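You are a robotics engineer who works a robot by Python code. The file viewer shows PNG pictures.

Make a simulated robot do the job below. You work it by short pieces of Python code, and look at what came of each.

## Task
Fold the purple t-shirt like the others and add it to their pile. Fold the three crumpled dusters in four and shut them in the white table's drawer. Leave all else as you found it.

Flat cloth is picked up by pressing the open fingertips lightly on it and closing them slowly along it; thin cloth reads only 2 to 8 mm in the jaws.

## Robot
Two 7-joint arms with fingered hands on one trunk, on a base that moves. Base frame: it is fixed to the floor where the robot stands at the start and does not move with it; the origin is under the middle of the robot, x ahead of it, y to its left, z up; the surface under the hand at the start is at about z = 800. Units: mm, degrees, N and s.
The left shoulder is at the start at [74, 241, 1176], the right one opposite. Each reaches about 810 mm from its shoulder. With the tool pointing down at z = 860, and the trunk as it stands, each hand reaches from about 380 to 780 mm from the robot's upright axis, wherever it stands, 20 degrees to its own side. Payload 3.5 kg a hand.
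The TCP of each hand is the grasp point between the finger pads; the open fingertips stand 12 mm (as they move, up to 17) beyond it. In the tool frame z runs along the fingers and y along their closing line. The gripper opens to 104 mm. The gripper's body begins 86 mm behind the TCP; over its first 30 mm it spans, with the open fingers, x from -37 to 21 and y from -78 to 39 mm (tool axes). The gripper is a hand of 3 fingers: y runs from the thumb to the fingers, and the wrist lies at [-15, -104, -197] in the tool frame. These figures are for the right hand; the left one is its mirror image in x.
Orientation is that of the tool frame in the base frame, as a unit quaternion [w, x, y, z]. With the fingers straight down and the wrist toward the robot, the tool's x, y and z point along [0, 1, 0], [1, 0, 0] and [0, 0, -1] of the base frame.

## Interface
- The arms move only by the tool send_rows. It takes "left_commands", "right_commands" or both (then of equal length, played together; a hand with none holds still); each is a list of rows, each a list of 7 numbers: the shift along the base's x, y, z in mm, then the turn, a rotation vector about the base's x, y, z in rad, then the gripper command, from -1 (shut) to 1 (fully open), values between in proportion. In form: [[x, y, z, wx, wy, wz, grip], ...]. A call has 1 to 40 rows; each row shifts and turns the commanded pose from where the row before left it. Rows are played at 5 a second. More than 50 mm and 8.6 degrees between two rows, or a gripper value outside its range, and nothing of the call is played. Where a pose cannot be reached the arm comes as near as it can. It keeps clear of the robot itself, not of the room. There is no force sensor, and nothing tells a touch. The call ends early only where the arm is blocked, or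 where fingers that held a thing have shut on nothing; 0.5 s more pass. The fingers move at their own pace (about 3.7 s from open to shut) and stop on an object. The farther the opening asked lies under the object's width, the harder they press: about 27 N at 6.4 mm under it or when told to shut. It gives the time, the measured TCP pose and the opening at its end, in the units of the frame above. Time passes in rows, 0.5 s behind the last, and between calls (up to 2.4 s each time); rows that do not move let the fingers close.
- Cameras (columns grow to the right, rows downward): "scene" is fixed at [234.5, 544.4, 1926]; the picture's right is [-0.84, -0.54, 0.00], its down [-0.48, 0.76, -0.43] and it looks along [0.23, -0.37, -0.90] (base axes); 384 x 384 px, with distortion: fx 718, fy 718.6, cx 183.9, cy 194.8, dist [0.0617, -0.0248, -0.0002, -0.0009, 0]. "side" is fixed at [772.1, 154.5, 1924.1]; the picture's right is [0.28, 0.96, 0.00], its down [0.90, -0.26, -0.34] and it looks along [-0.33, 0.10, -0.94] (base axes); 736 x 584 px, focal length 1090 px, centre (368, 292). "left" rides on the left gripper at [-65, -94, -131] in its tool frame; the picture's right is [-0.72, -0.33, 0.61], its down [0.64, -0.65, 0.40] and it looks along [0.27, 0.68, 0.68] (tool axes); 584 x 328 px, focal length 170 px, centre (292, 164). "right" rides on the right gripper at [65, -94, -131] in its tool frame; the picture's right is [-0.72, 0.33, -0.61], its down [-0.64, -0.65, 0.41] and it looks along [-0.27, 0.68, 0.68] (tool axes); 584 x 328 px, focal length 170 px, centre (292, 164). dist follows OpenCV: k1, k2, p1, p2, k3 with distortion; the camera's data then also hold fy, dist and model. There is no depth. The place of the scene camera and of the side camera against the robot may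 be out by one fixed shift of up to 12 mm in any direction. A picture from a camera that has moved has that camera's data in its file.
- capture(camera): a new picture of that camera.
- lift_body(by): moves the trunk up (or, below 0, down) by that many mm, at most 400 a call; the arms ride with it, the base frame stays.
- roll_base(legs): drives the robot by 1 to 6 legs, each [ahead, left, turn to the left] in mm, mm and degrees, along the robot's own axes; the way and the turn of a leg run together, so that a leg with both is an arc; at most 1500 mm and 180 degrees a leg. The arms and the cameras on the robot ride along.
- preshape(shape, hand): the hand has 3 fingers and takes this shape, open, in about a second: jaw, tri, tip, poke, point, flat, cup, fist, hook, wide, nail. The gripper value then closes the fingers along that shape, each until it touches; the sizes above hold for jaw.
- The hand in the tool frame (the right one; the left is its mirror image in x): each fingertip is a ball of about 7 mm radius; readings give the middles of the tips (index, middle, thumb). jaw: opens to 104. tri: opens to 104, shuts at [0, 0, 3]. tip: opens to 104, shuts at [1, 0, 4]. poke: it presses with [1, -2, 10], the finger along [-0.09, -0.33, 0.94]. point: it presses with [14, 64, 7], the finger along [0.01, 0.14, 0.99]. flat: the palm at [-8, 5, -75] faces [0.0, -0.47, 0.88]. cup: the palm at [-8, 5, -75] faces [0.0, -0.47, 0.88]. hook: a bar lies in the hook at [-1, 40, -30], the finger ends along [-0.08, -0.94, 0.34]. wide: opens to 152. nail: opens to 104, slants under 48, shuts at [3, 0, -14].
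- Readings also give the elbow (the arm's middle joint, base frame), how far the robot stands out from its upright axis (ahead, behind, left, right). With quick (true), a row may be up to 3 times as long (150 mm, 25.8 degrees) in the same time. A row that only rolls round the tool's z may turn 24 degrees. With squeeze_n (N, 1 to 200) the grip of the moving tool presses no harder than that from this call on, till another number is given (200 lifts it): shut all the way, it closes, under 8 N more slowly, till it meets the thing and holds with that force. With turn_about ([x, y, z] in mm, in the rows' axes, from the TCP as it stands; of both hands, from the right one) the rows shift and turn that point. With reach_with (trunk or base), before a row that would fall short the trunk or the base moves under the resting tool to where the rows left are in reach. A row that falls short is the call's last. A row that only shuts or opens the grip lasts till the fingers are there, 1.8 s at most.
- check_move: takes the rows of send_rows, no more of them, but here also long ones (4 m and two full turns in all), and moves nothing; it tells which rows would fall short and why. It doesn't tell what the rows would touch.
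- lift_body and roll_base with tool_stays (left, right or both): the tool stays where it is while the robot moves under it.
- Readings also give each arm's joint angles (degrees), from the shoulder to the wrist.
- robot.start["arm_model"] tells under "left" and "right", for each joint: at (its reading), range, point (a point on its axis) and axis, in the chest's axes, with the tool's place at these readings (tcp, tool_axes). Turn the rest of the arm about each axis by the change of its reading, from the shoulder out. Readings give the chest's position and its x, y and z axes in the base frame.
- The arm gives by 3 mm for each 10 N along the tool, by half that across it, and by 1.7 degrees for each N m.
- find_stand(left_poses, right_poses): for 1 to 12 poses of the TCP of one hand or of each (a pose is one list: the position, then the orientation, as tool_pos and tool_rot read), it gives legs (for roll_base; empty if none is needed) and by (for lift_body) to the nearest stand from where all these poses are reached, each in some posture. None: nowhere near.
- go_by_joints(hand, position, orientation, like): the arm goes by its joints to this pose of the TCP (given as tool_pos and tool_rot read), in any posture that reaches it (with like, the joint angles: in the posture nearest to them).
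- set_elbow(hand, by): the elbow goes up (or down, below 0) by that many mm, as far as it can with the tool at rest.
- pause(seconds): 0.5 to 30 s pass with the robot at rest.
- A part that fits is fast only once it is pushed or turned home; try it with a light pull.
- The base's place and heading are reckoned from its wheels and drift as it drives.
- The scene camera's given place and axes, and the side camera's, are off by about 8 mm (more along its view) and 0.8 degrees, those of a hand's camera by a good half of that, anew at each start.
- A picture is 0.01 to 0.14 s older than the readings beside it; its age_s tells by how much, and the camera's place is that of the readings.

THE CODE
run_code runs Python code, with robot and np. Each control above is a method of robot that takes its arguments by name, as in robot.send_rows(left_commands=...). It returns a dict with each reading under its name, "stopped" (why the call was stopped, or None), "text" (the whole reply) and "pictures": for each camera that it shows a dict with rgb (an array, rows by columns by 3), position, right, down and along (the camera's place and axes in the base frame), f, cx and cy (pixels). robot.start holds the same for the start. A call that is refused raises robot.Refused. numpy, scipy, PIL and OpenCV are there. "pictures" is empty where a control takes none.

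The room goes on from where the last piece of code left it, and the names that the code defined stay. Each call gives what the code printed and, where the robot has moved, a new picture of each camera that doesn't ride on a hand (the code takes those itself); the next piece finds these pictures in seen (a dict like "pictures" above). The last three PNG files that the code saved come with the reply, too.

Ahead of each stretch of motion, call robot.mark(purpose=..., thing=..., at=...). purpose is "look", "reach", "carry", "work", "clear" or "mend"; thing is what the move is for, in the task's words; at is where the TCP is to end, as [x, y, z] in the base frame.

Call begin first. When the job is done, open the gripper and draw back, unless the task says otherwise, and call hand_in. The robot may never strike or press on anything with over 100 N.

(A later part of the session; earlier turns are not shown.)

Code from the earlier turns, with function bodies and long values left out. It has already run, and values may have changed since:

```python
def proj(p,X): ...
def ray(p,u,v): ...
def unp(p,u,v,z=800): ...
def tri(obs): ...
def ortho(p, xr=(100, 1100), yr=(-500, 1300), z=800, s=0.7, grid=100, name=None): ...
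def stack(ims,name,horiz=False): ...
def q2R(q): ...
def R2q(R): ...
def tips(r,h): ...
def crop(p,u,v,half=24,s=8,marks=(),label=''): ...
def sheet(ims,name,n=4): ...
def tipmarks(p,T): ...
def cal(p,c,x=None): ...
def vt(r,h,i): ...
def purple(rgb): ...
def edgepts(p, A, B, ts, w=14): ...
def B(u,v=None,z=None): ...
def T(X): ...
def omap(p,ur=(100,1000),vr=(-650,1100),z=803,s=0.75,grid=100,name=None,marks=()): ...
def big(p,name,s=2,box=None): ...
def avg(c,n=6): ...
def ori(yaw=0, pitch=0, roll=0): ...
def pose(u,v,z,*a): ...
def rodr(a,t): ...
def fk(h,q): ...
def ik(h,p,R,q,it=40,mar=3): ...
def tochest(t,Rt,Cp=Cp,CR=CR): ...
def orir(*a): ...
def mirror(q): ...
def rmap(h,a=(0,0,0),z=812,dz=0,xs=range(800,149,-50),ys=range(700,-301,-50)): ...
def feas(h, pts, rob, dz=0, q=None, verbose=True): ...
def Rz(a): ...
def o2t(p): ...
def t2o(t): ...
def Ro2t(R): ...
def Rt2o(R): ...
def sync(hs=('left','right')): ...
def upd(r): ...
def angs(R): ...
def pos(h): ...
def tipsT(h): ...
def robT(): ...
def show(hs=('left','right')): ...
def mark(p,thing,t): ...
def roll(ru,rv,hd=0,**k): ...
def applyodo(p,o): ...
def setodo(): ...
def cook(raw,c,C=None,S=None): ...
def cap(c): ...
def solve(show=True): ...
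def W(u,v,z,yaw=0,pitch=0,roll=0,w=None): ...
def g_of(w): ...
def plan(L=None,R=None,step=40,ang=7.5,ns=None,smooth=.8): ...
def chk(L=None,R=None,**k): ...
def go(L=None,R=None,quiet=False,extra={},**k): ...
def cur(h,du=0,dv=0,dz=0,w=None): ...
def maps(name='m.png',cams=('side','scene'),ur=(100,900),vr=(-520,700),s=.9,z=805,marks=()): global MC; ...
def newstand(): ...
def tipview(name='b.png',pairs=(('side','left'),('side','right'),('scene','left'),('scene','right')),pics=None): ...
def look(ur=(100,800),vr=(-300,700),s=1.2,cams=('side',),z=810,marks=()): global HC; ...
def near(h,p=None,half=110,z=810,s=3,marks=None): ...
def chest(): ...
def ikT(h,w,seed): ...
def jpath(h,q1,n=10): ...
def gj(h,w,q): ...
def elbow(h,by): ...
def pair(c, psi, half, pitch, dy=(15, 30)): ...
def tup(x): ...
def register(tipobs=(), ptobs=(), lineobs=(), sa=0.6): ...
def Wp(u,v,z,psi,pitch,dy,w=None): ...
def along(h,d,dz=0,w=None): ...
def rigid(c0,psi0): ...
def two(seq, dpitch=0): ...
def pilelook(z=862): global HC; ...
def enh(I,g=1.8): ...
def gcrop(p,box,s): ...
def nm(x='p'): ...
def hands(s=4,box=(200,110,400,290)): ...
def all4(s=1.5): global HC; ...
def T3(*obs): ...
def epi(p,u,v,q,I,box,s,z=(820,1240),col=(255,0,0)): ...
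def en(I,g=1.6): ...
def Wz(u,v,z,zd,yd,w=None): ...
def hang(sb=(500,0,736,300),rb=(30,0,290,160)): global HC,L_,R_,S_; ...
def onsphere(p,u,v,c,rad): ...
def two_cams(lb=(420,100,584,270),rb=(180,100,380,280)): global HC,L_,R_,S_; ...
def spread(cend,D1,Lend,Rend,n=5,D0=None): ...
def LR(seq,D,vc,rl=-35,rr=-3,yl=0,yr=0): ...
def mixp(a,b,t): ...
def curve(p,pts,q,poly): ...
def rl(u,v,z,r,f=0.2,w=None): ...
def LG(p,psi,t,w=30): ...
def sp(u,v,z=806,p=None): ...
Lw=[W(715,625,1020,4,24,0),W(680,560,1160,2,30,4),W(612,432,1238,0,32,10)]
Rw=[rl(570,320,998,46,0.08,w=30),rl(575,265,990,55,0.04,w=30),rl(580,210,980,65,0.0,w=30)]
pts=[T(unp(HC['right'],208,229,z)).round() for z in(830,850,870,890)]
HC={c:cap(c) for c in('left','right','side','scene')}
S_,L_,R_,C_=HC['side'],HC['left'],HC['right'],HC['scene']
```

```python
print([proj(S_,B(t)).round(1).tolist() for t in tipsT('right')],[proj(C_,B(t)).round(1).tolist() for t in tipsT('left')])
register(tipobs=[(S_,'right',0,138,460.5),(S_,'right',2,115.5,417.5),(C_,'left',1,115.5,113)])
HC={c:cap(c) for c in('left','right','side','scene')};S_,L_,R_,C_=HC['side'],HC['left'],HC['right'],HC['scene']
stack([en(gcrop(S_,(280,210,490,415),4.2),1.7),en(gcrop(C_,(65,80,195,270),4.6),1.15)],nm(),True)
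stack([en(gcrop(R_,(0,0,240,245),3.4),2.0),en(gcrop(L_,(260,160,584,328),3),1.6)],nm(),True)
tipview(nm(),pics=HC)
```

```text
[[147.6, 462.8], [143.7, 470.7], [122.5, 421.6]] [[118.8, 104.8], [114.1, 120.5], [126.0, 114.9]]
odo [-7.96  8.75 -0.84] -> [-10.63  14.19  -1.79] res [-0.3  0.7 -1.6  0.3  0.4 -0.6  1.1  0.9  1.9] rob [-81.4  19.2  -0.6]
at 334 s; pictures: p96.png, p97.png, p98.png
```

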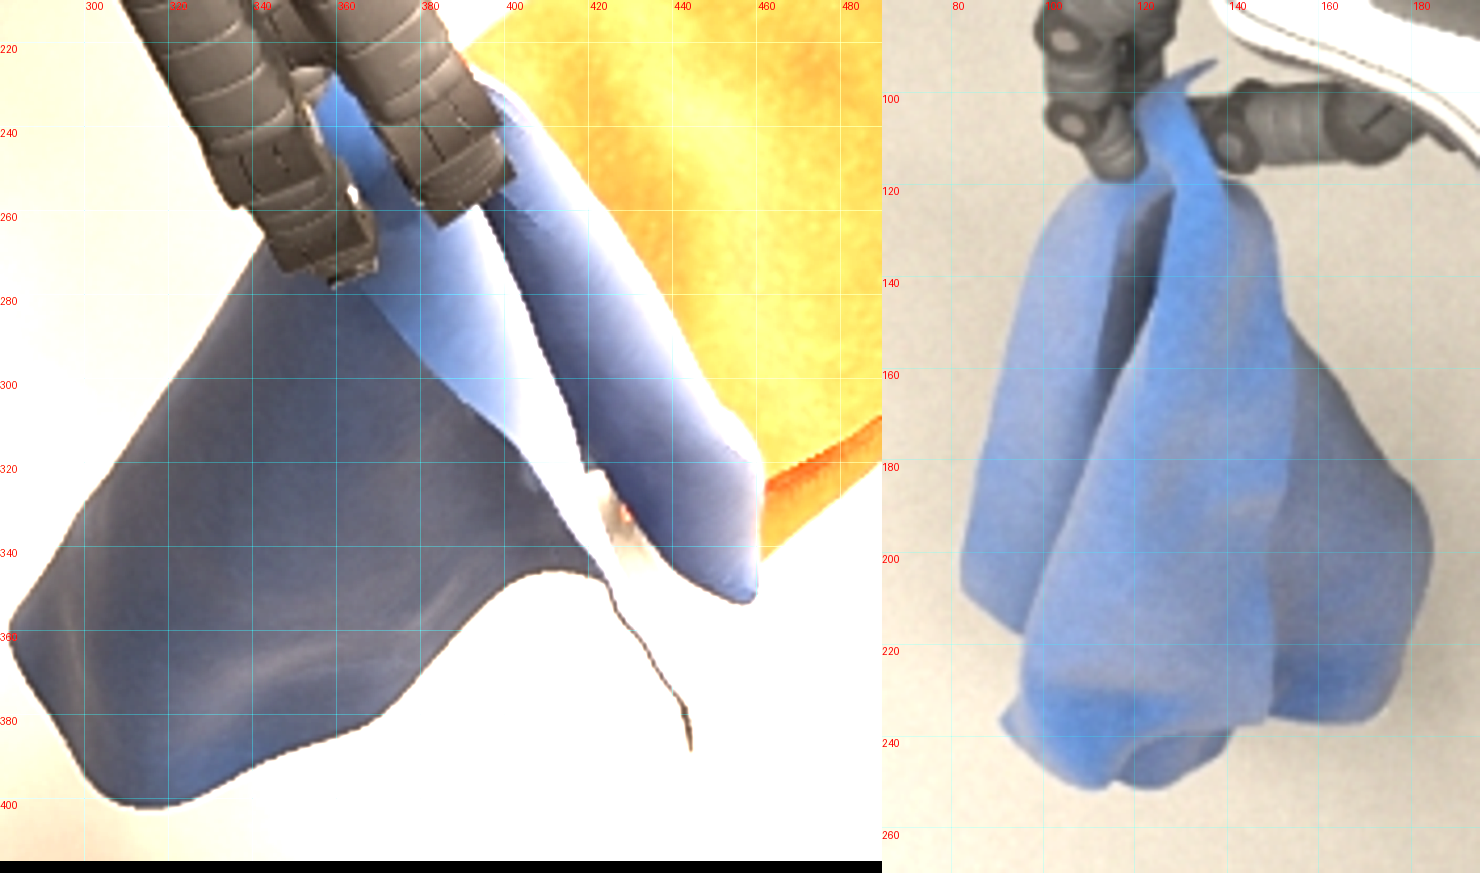

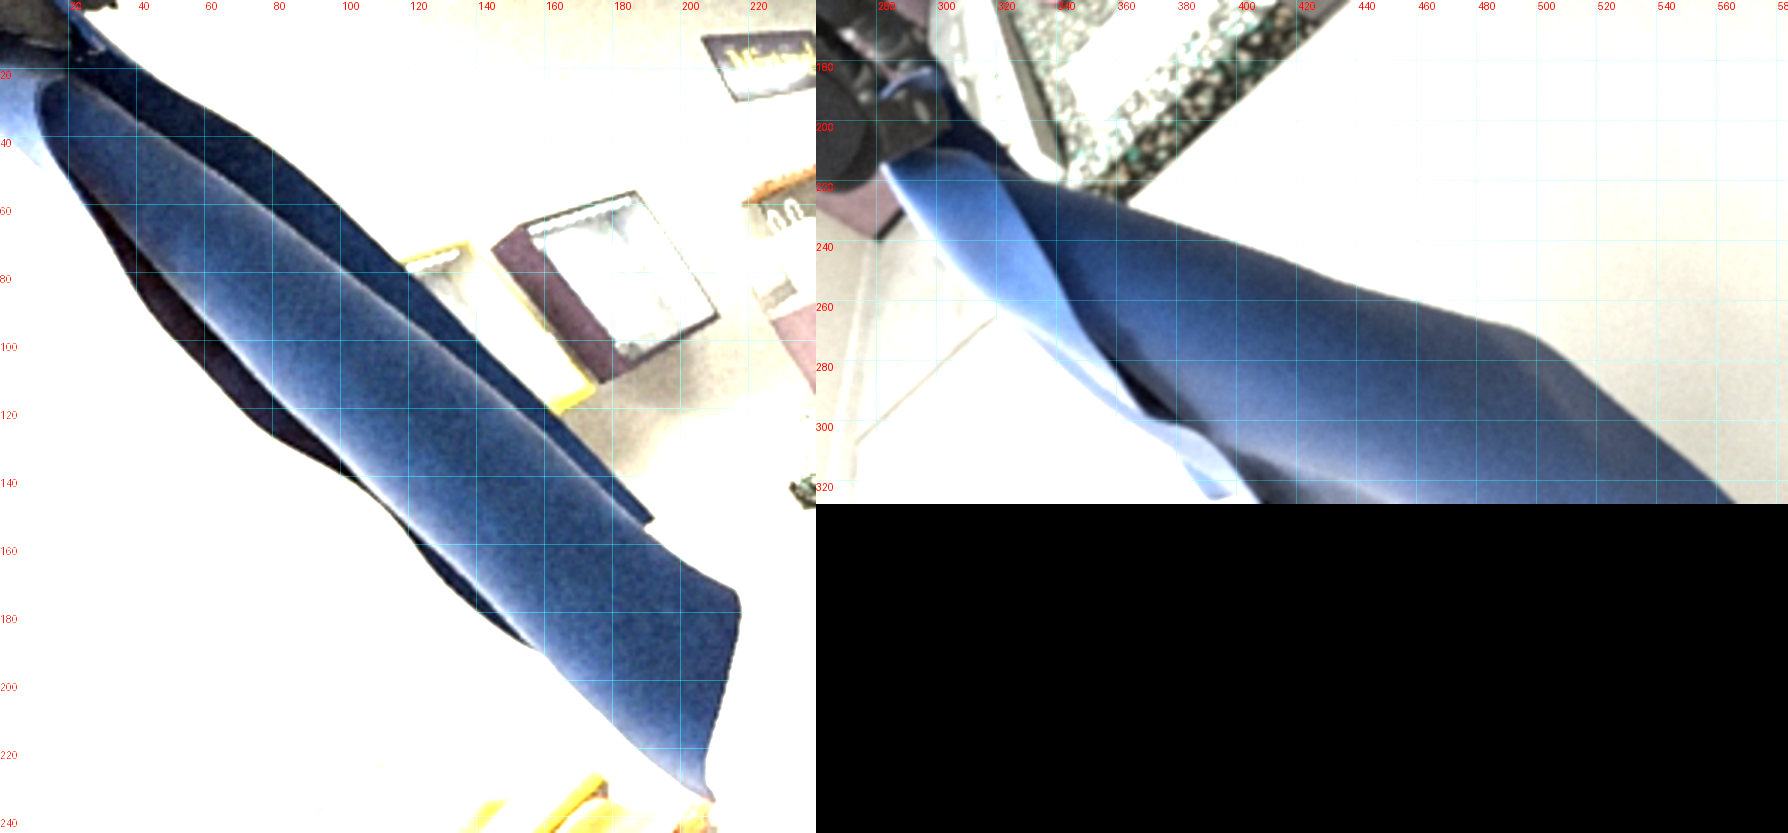

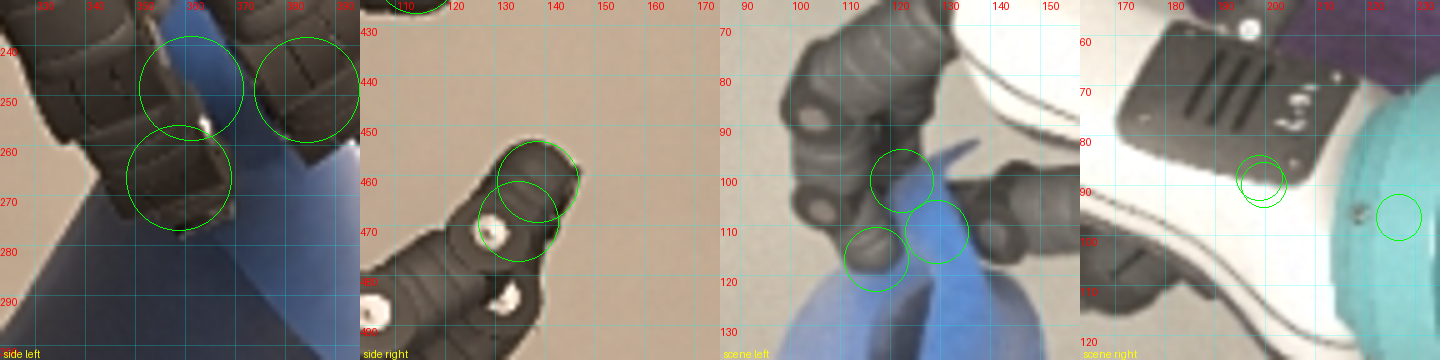

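```python
print(pos('left'))
T3((S_,444.5,389),(R_,192.5,152.5));T3((S_,444.5,389),(R_,192.5,152.5),(C_,82,207))
T3((S_,458,353),(C_,91,236));T3((S_,458,353),(C_,112,251))
T3((R_,158,191),(C_,149,236));T3((R_,158,191),(C_,91,236))
T3((R_,210,235),(C_,170,236));T3((R_,210,235),(C_,125,251))
T3((R_,217,176),(S_,312,402))
def epis(p,u,v,qs,z=(820,1240)):
    ims=[]
    for q,box,s,g in qs:
        I=en(gcrop(q,box,s),g);epi(p,u,v,q,I,box,s,z);ims.append(I)
    stack(ims,nm(),True)
epis(R_,210,235,[(S_,(270,210,490,415),3.5,1.7),(C_,(65,80,215,290),4,1.15)],z=(820,1000))
```

```text
[ 542.46761261  117.58936825 1237.6       ]
[(444.5, 389), (192.5, 152.5)] [ 605.  159. 1009.] [0.2 0.2] dist to left TCP 241.0
[(444.5, 389), (192.5, 152.5), (82, 207)] [ 606.  158. 1010.] [1.3 2.  2.8] dist to left TCP 240.0
[(458, 353), (91, 236)] [ 581.  188. 1000.] [1. 1.] dist to left TCP 250.0
[(458, 353), (112, 251)] [563. 191. 956.] [9.4 9.4] dist to left TCP 292.0
[(158, 191), (149, 236)] [509. 159. 997.] [0.6 0.6] dist to left TCP 246.0
[(158, 191), (91, 236)] [551. 196. 995.] [31.8 31.8] dist to left TCP 255.0
[(210, 235), (170, 236)] [495. 109. 890.] [2.3 2.3] dist to left TCP 351.0
[(210, 235), (125, 251)] [531. 153. 864.] [26.4 26.4] dist to left TCP 375.0
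[(217, 176), (312, 402)] [553.  56. 980.] [0.8 0.8] dist to left TCP 265.0
at 334 s; pictures: p99.png
```

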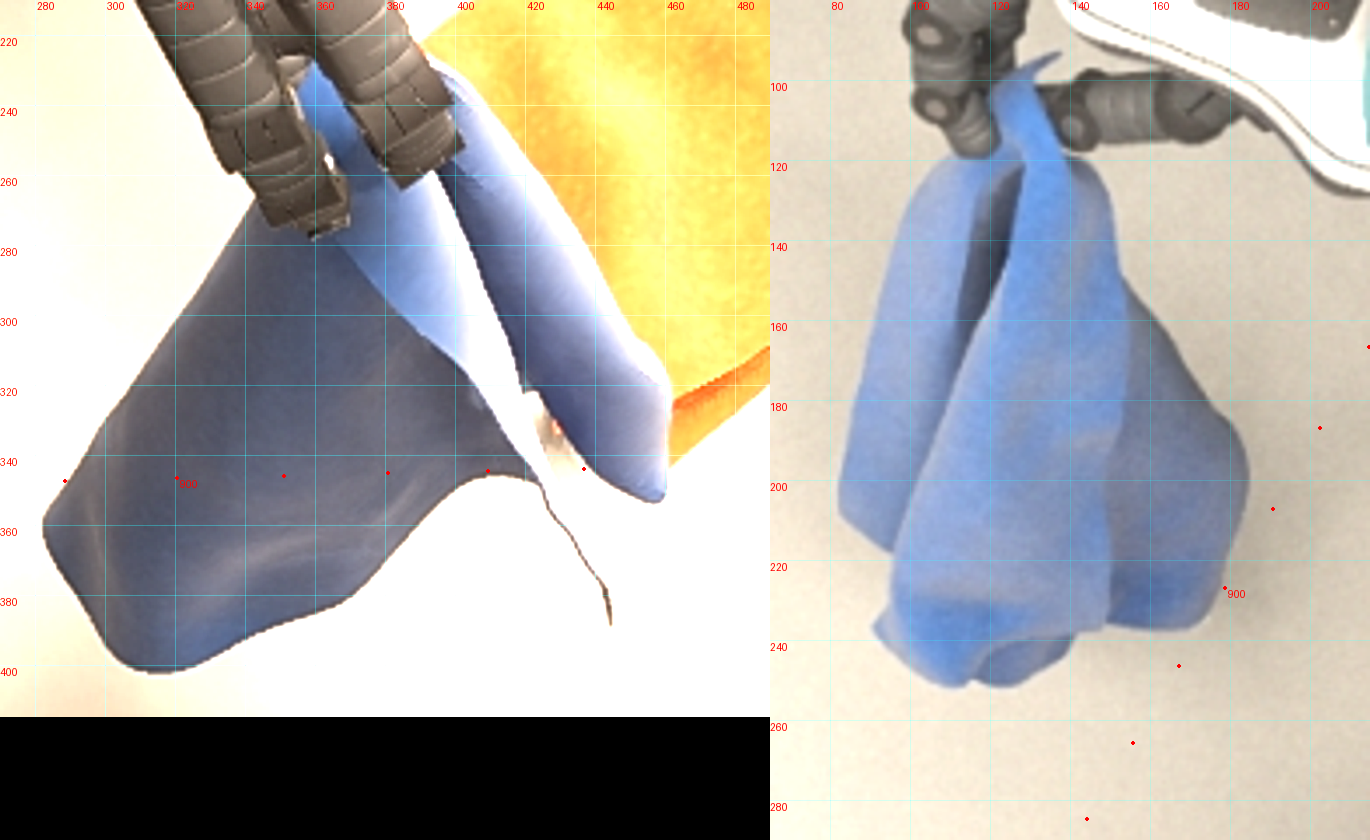

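```python
def RG(p,psi,t,w=30):
    a,t=np.radians(psi),np.radians(t);return Wz(*p,(-np.sin(a)*np.cos(t),np.cos(a)*np.cos(t),-np.sin(t)),(np.cos(a),np.sin(a),0),w)
Lw=[W(500,110,1222,-36,31,6),W(445,100,1202,-76,28,0)]
Rw=[RG((522,-90,982),12,25),RG((528,-70,985),24,25)]
mark('work','blue duster',(445,100,1202))
if chk(L=Lw,R=Rw,ang=6):
    go(L=Lw,R=Rw,ang=6);upd(robot.pause(seconds=1.5))
    HC={c:cap(c) for c in('left','right','side','scene')};S_,L_,R_,C_=HC['side'],HC['left'],HC['right'],HC['scene']
    stack([en(big(L_,None,1.5),1.2),en(big(R_,None,1.5),1.3)],nm('a'))
```

```text
13 rows: every row is in reach
t 336.9 stopped None rob [-81.4  19.2  -0.6] chest z 1178.1
  left [ 445.1  100.2 1202.2] [-76.2  28.2   0.2] w 4.8 err [0.1 0.2 0.2] tipz [1203.9 1204.2 1201.8] q [ 83  32 -33  91 101 -77 -22]
  right [528.7 -69.3 985.7] [23.6 -0.5 65. ] w 31.7 err [0.6 0.7 0.7] tipz [988.8 974.2 985.9] q [ 71  29 -56  57 124 -58   0]
at 339 s; pictures: scene, side, a100.png
```

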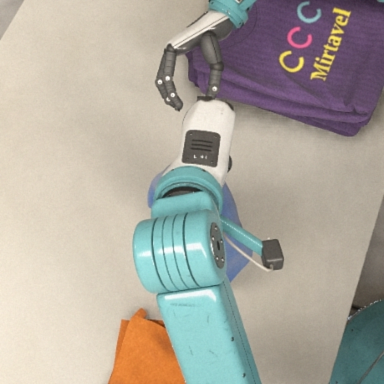

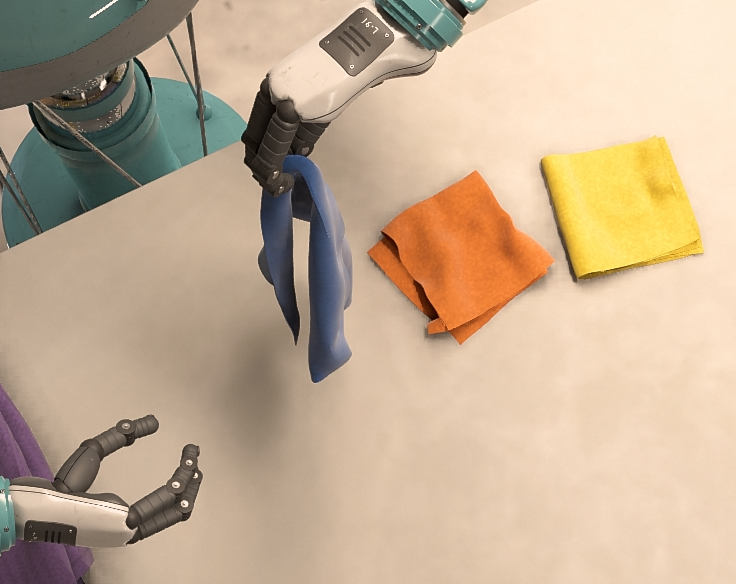

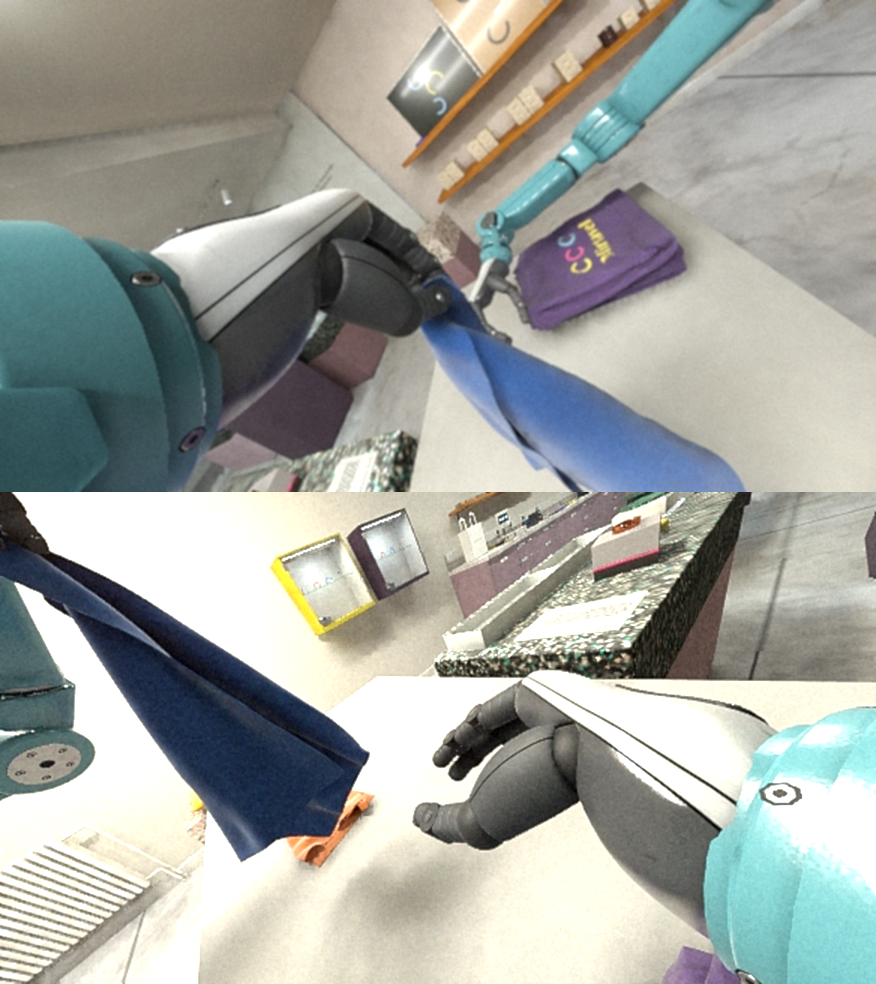

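```python
HC={c:cap(c) for c in('left','right','side','scene')};S_,L_,R_,C_=HC['side'],HC['left'],HC['right'],HC['scene']
stack([en(gcrop(S_,(240,140,380,395),3.8),1.7),en(gcrop(R_,(60,70,270,260),5),2.3)],nm(),True)
```

```text
at 341 s; pictures: p101.png
```

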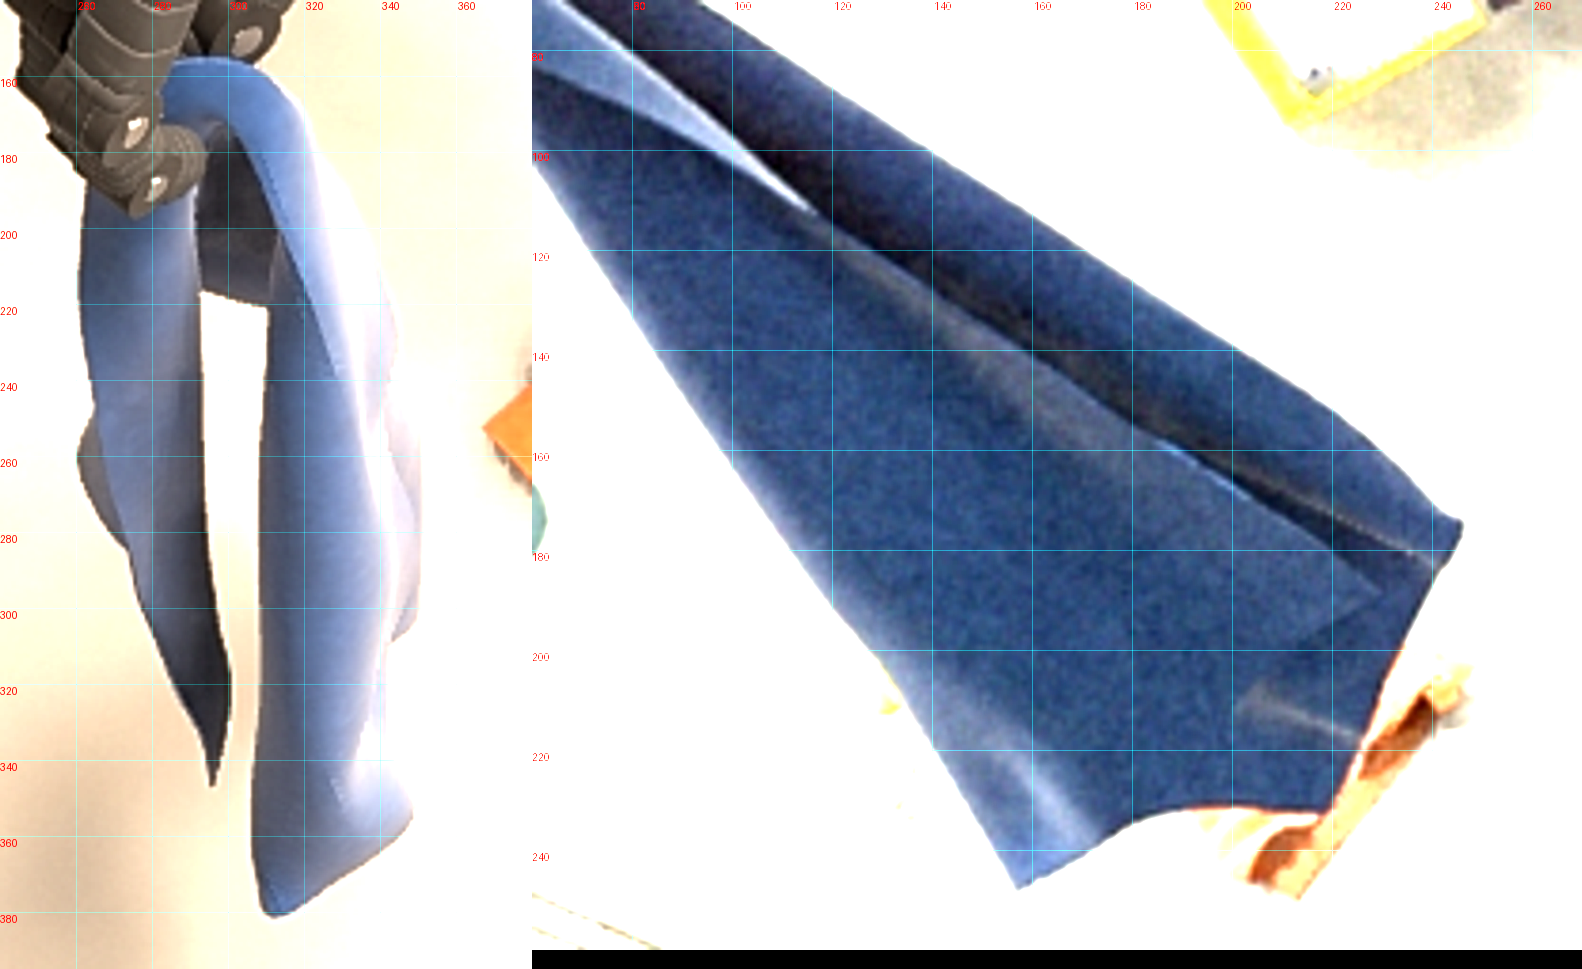

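```python
A=T3((S_,296,347),(R_,230,188.5))
T3((S_,311,381),(R_,246,175))
print('top hem');curve(R_,[(215,178),(200,167.5),(175,152),(150,135)],S_,[(296,347),(293,334),(285,318),(277,300),(273,285),(266,262),(264,245)])
print('low hem');curve(R_,[(222,193),(212,199),(204,206)],S_,[(296,347),(298,335),(300.5,320),(299,308),(296,290),(293,260)])
print('lobe');curve(R_,[(240,183.5),(215,171)],S_,[(311,381),(308,375),(306,350),(308,300)])
print(pos('left'),pos('right'))
```

```text
[(296, 347), (230, 188.5)] [499.  67. 968.] [1.1 1.1] dist to left TCP 243.0
[(311, 381), (246, 175)] [533.  65. 968.] [0.1 0.1] dist to left TCP 253.0
top hem
(215, 178) [494.5  68.  996.6] 0.1 292.7 333.4
(200, 167.5) [ 488.9   66.1 1023.4] 0.1 285.8 319.7
(175, 152) [ 480.    64.9 1058.3] 0.0 276.6 298.4
(150, 135) [ 473.7   65.9 1088.2] 0.1 271.3 279.4
low hem
(222, 193) [487.7  74.7 966.5] 0.1 298.2 334.0
(212, 199) [470.9  84.7 965.1] 0.0 299.8 314.2
(204, 206) [455.4  90.  962.3] 0.0 297.4 298.7
lobe
(240, 183.5) [517.7  68.4 961.2] 0.0 307.3 366.4
(215, 171) [ 502.3   78.  1001.3] 0.3 306.6 334.5
[ 445.24564519  100.15121898 1202.2       ] [528.60868575 -69.49400927 985.5       ]
at 341 s; pictures: none, as the robot has not moved
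```

```python
mark('reach','blue duster',(488,73,983))
Rw=[RG((512,5,984),14,15,w=28),RG((502,38,983),10,10,w=26)]
R2=[RG((490,57,983),10,10,w=26),RG((473,72.5,983),12,10,w=26),RG((487.5,73,983),30,10,w=0)]
if chk(R=Rw+R2):
    go(R=Rw,step=[25,14]);print(tipsT('right').round(1))
    HC={c:cap(c) for c in('left','right','side','scene')};S_,L_,R_,C_=HC['side'],HC['left'],HC['right'],HC['scene']
    stack([en(gcrop(S_,(210,280,360,400),6),1.6),en(gcrop(R_,(190,130,340,270),5),2.3)],nm(),True)
```

```text
8 rows: every row is in reach
t 343.4 stopped None rob [-81.4  19.2  -0.6] chest z 1178.2
  right [502.5  38.6 983.3] [10.   0.1 79.9] w 27.2 err [0.5 0.6 0.3] tipz [988.6 971.8 982.8] q [ 60  28 -61  81 119 -22  19]
[[521.9  46.5 988.6]
 [522.4  43.8 971.8]
 [481.5  38.3 982.8]]
at 343 s; pictures: scene, side, p102.png
```

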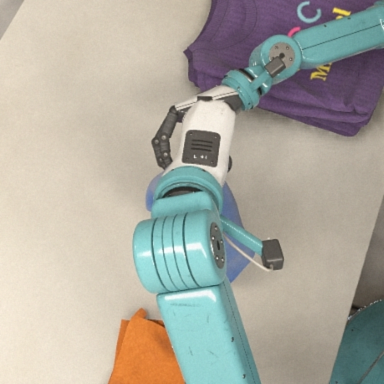

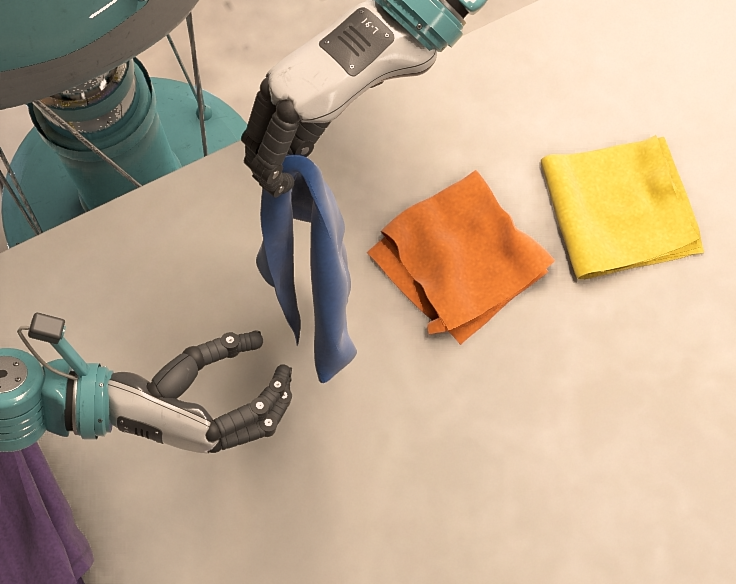

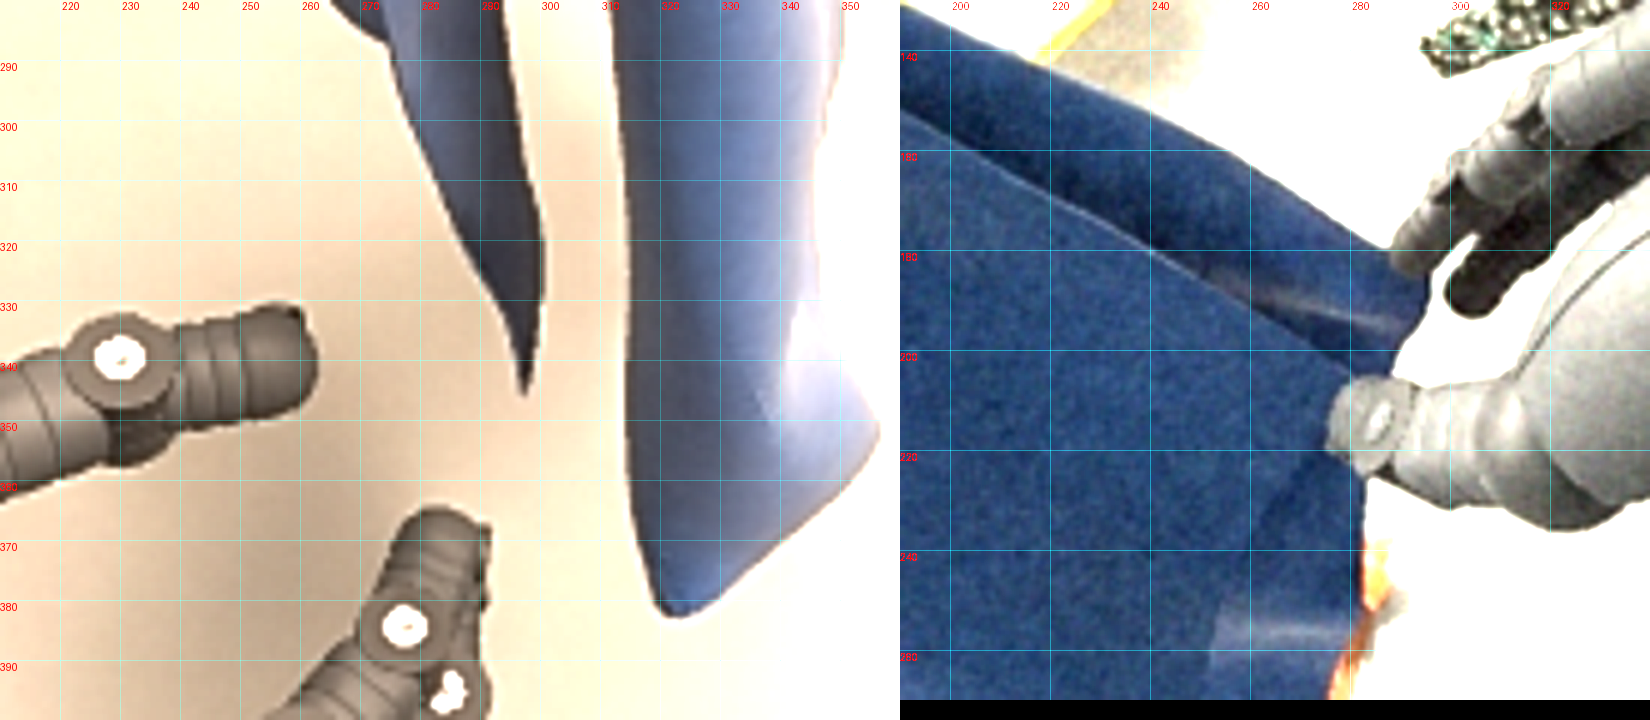

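```python
for P_ in[(522,45,980),(509,64,980),(492,80,980)]: print(P_,proj(S_,B(np.array(P_,float))).round(1))
R2=[RG((490.5,58,982),10,10,w=26),RG((473,73,982),12,10,w=26),RG((487,73.5,982),30,10,w=0),RG((487,73.5,982),30,10,w=0)]
go(R=R2,step=11,ns=[0,0,6,3],smooth=.2);print(tipsT('right').round(1))
HC={c:cap(c) for c in('left','right','side','scene')};S_,L_,R_,C_=HC['side'],HC['left'],HC['right'],HC['scene']
stack([en(gcrop(S_,(220,270,380,400),5.5),1.6),en(gcrop(R_,(200,130,350,270),5),2.3)],nm(),True)
```

```text
(522, 45, 980) [285.  376.8]
(509, 64, 980) [297.4 354.7]
(492, 80, 980) [304.6 330.8]
t 346.9 stopped None rob [-81.4  19.2  -0.6] chest z 1178.2
  right [487.2  74.3 983. ] [29.9 -0.2 80.2] w 0.0 err [0.2 0.8 1. ] tipz [987.4 972.8 981.2] q [ 64  13 -53  55 128 -53   0]
[[487.9  80.5 987.4]
 [488.3  77.6 972.8]
 [478.5  73.6 981.2]]
at 347 s; pictures: scene, side, p103.png
```

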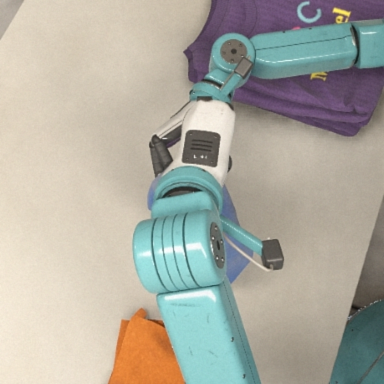

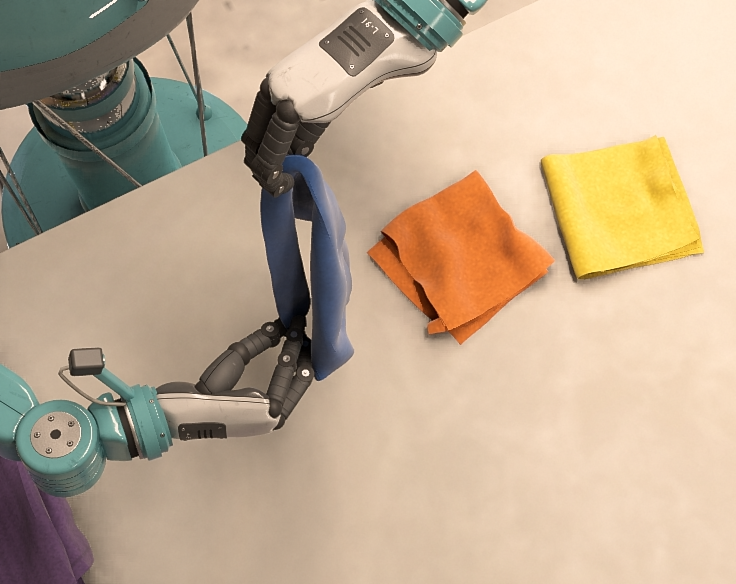

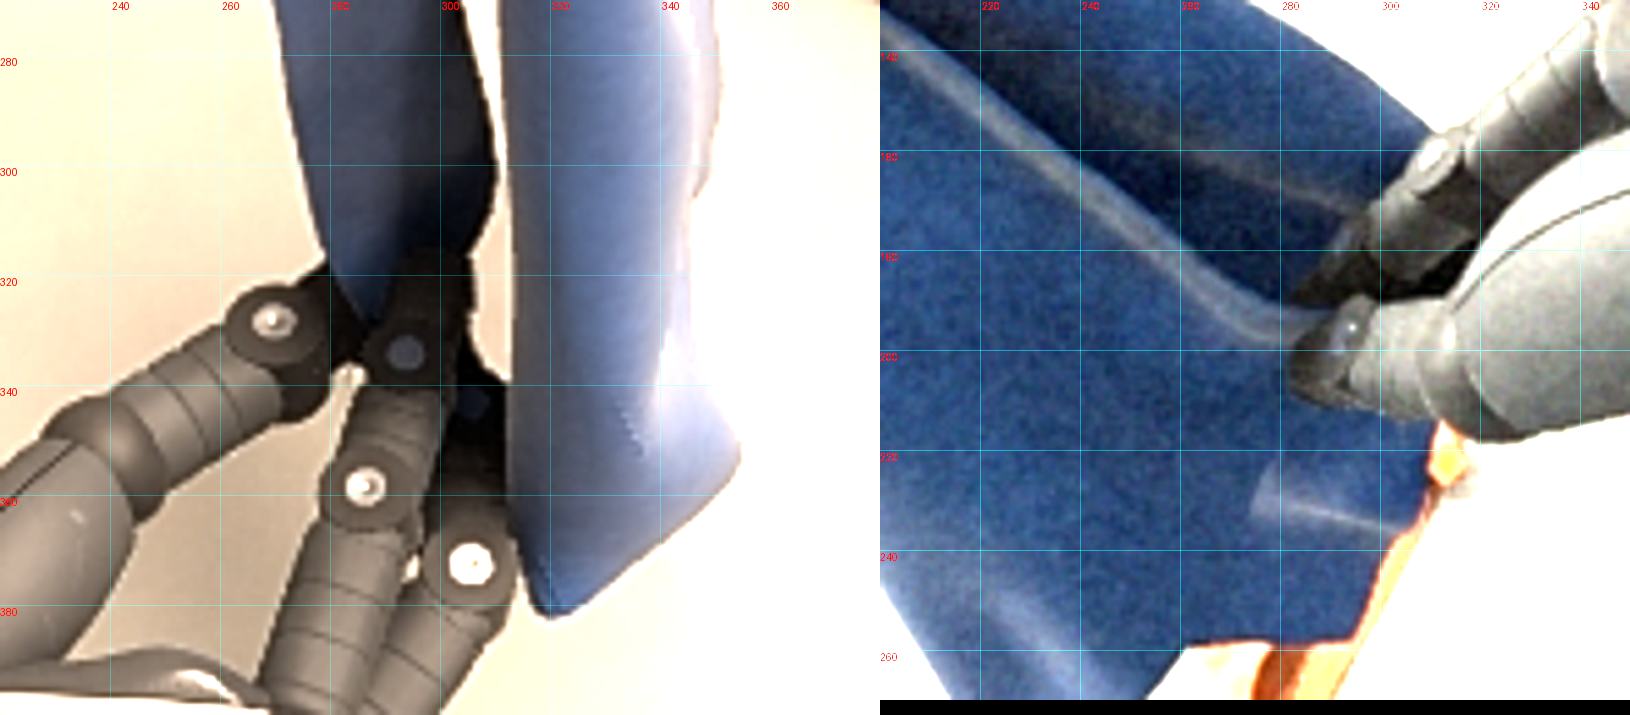

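```python
vc=15
Lw,Rw=spread((560,vc,1100),221,(0,20,-35),(0,22,8),n=5)
mark('work','blue duster',(560,vc+110,1100))
if chk(L=Lw,R=Rw,step=30,ang=6.5):
    go(L=Lw,R=Rw,step=30,ang=6.5);upd(robot.pause(seconds=0.6));all4()
```

```text
15 rows: every row is in reach
t 351.1 stopped None rob [-81.4  19.2  -0.6] chest z 1178.8
  left [ 559.6  124.6 1100.3] [ -0.2  20.5 -34.9] w 4.8 err [-0.4 -1.   0.3] tipz [1103.5 1092.8 1100.1] q [ 69  32 -41 104  36 -69  69]
  right [ 560.   -94.2 1100.6] [-0.  22.1  7.9] w 0.0 err [-0.1  1.3  0.6] tipz [1098.3 1096.4 1095.3] q [107  34 -89 100  44 -68  80]
at 352 s; pictures: scene, side, a104.png
```

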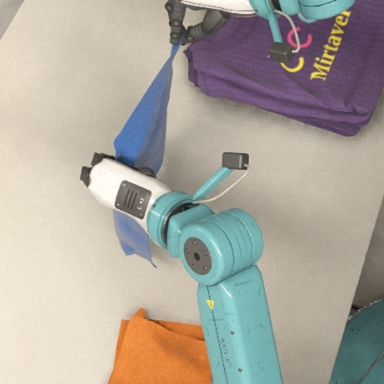

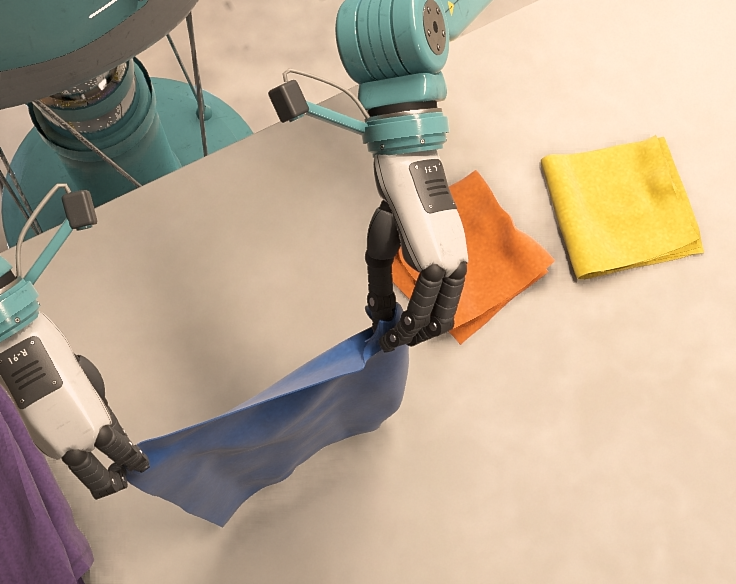

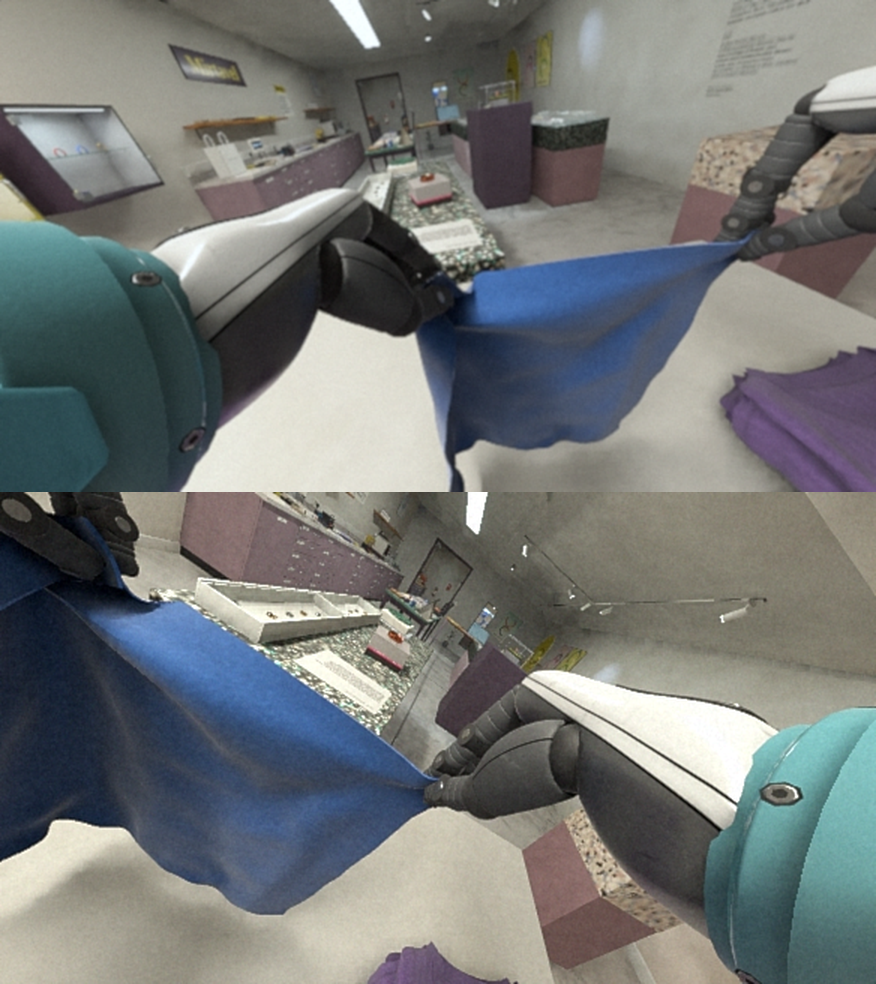

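```python
HC={c:cap(c) for c in('left','right','side','scene')};S_,L_,R_,C_=HC['side'],HC['left'],HC['right'],HC['scene']
stack([en(gcrop(S_,(300,280,440,450),5),1.6),en(gcrop(C_,(95,30,215,280),3.4),1.2)],nm(),True)
stack([en(gcrop(R_,(0,0,300,300),2.8),1.8),en(gcrop(L_,(260,150,520,328),3.4),1.5)],nm(),True)
```

```text
at 354 s; pictures: p105.png, p106.png
```

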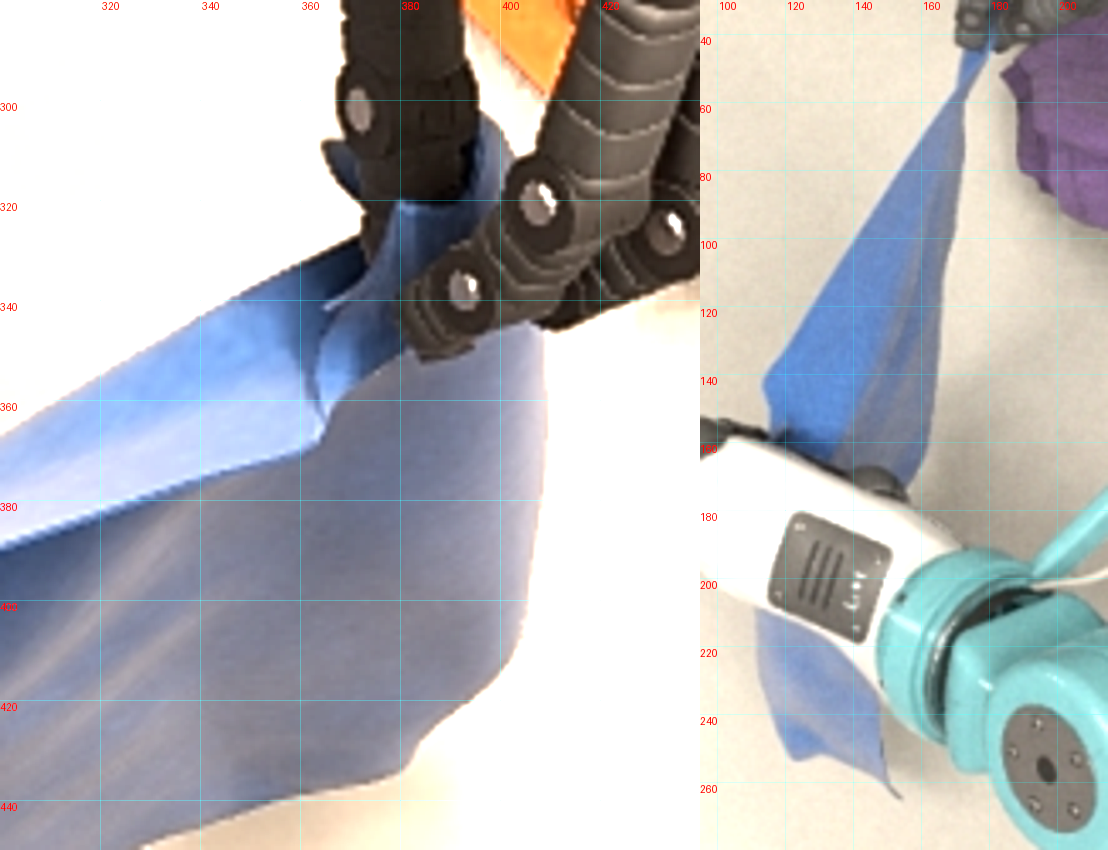

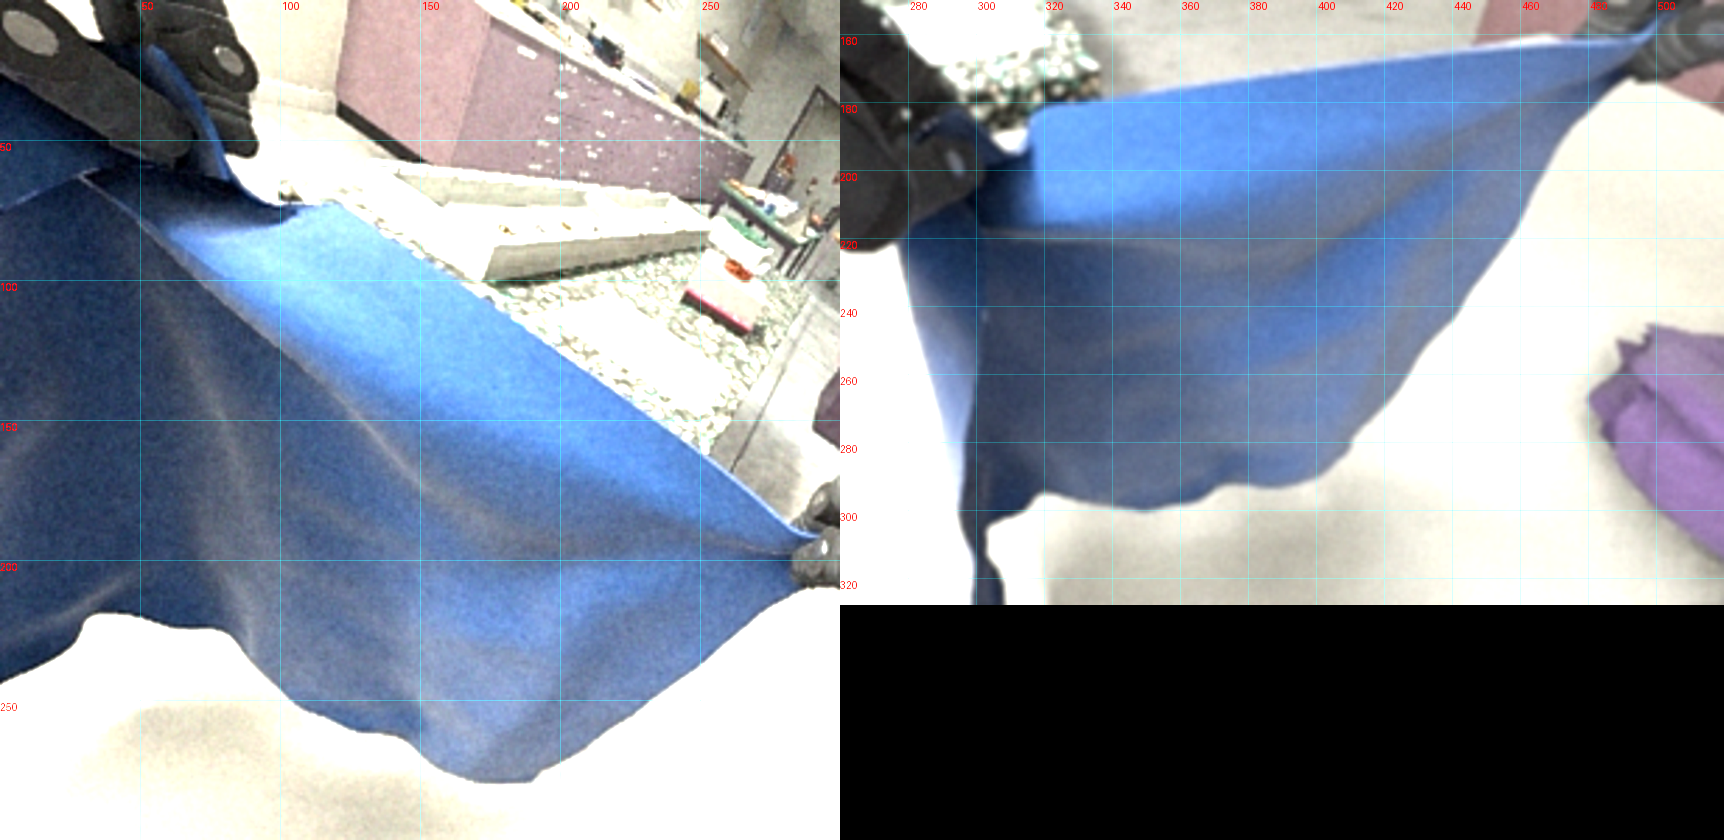

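```python
D=227
Lw=[W(598,vc+D/2,1088,0,14,-68)];Rw=[W(598,vc-D/2,1088,0,22,8)]
if chk(L=Lw,R=Rw,ang=6):
    go(L=Lw,R=Rw,ang=6);upd(robot.pause(seconds=0.5))
    HC={c:cap(c) for c in('left','right','side','scene')};S_,L_,R_,C_=HC['side'],HC['left'],HC['right'],HC['scene']
    stack([en(big(L_,None,1.5),1.2),en(big(R_,None,1.5),1.3)],nm('a'))
```

```text
6 rows: every row is in reach
t 355.8 stopped None rob [-81.4  19.2  -0.6] chest z 1178.4
  left [ 598.1  128.4 1087.4] [  0.3  13.9 -67.9] w 4.5 err [ 0.1 -0.1 -0.6] tipz [1091.9 1076.  1087.3] q [ 59  30 -31  88  60 -42  63]
  right [ 598.5  -97.9 1088.2] [ 0.1 22.1  7.9] w 0.0 err [0.5 0.6 0.2] tipz [1085.9 1084.1 1083.9] q [105  31 -89  90  43 -62  75]
at 357 s; pictures: scene, side, a107.png
```

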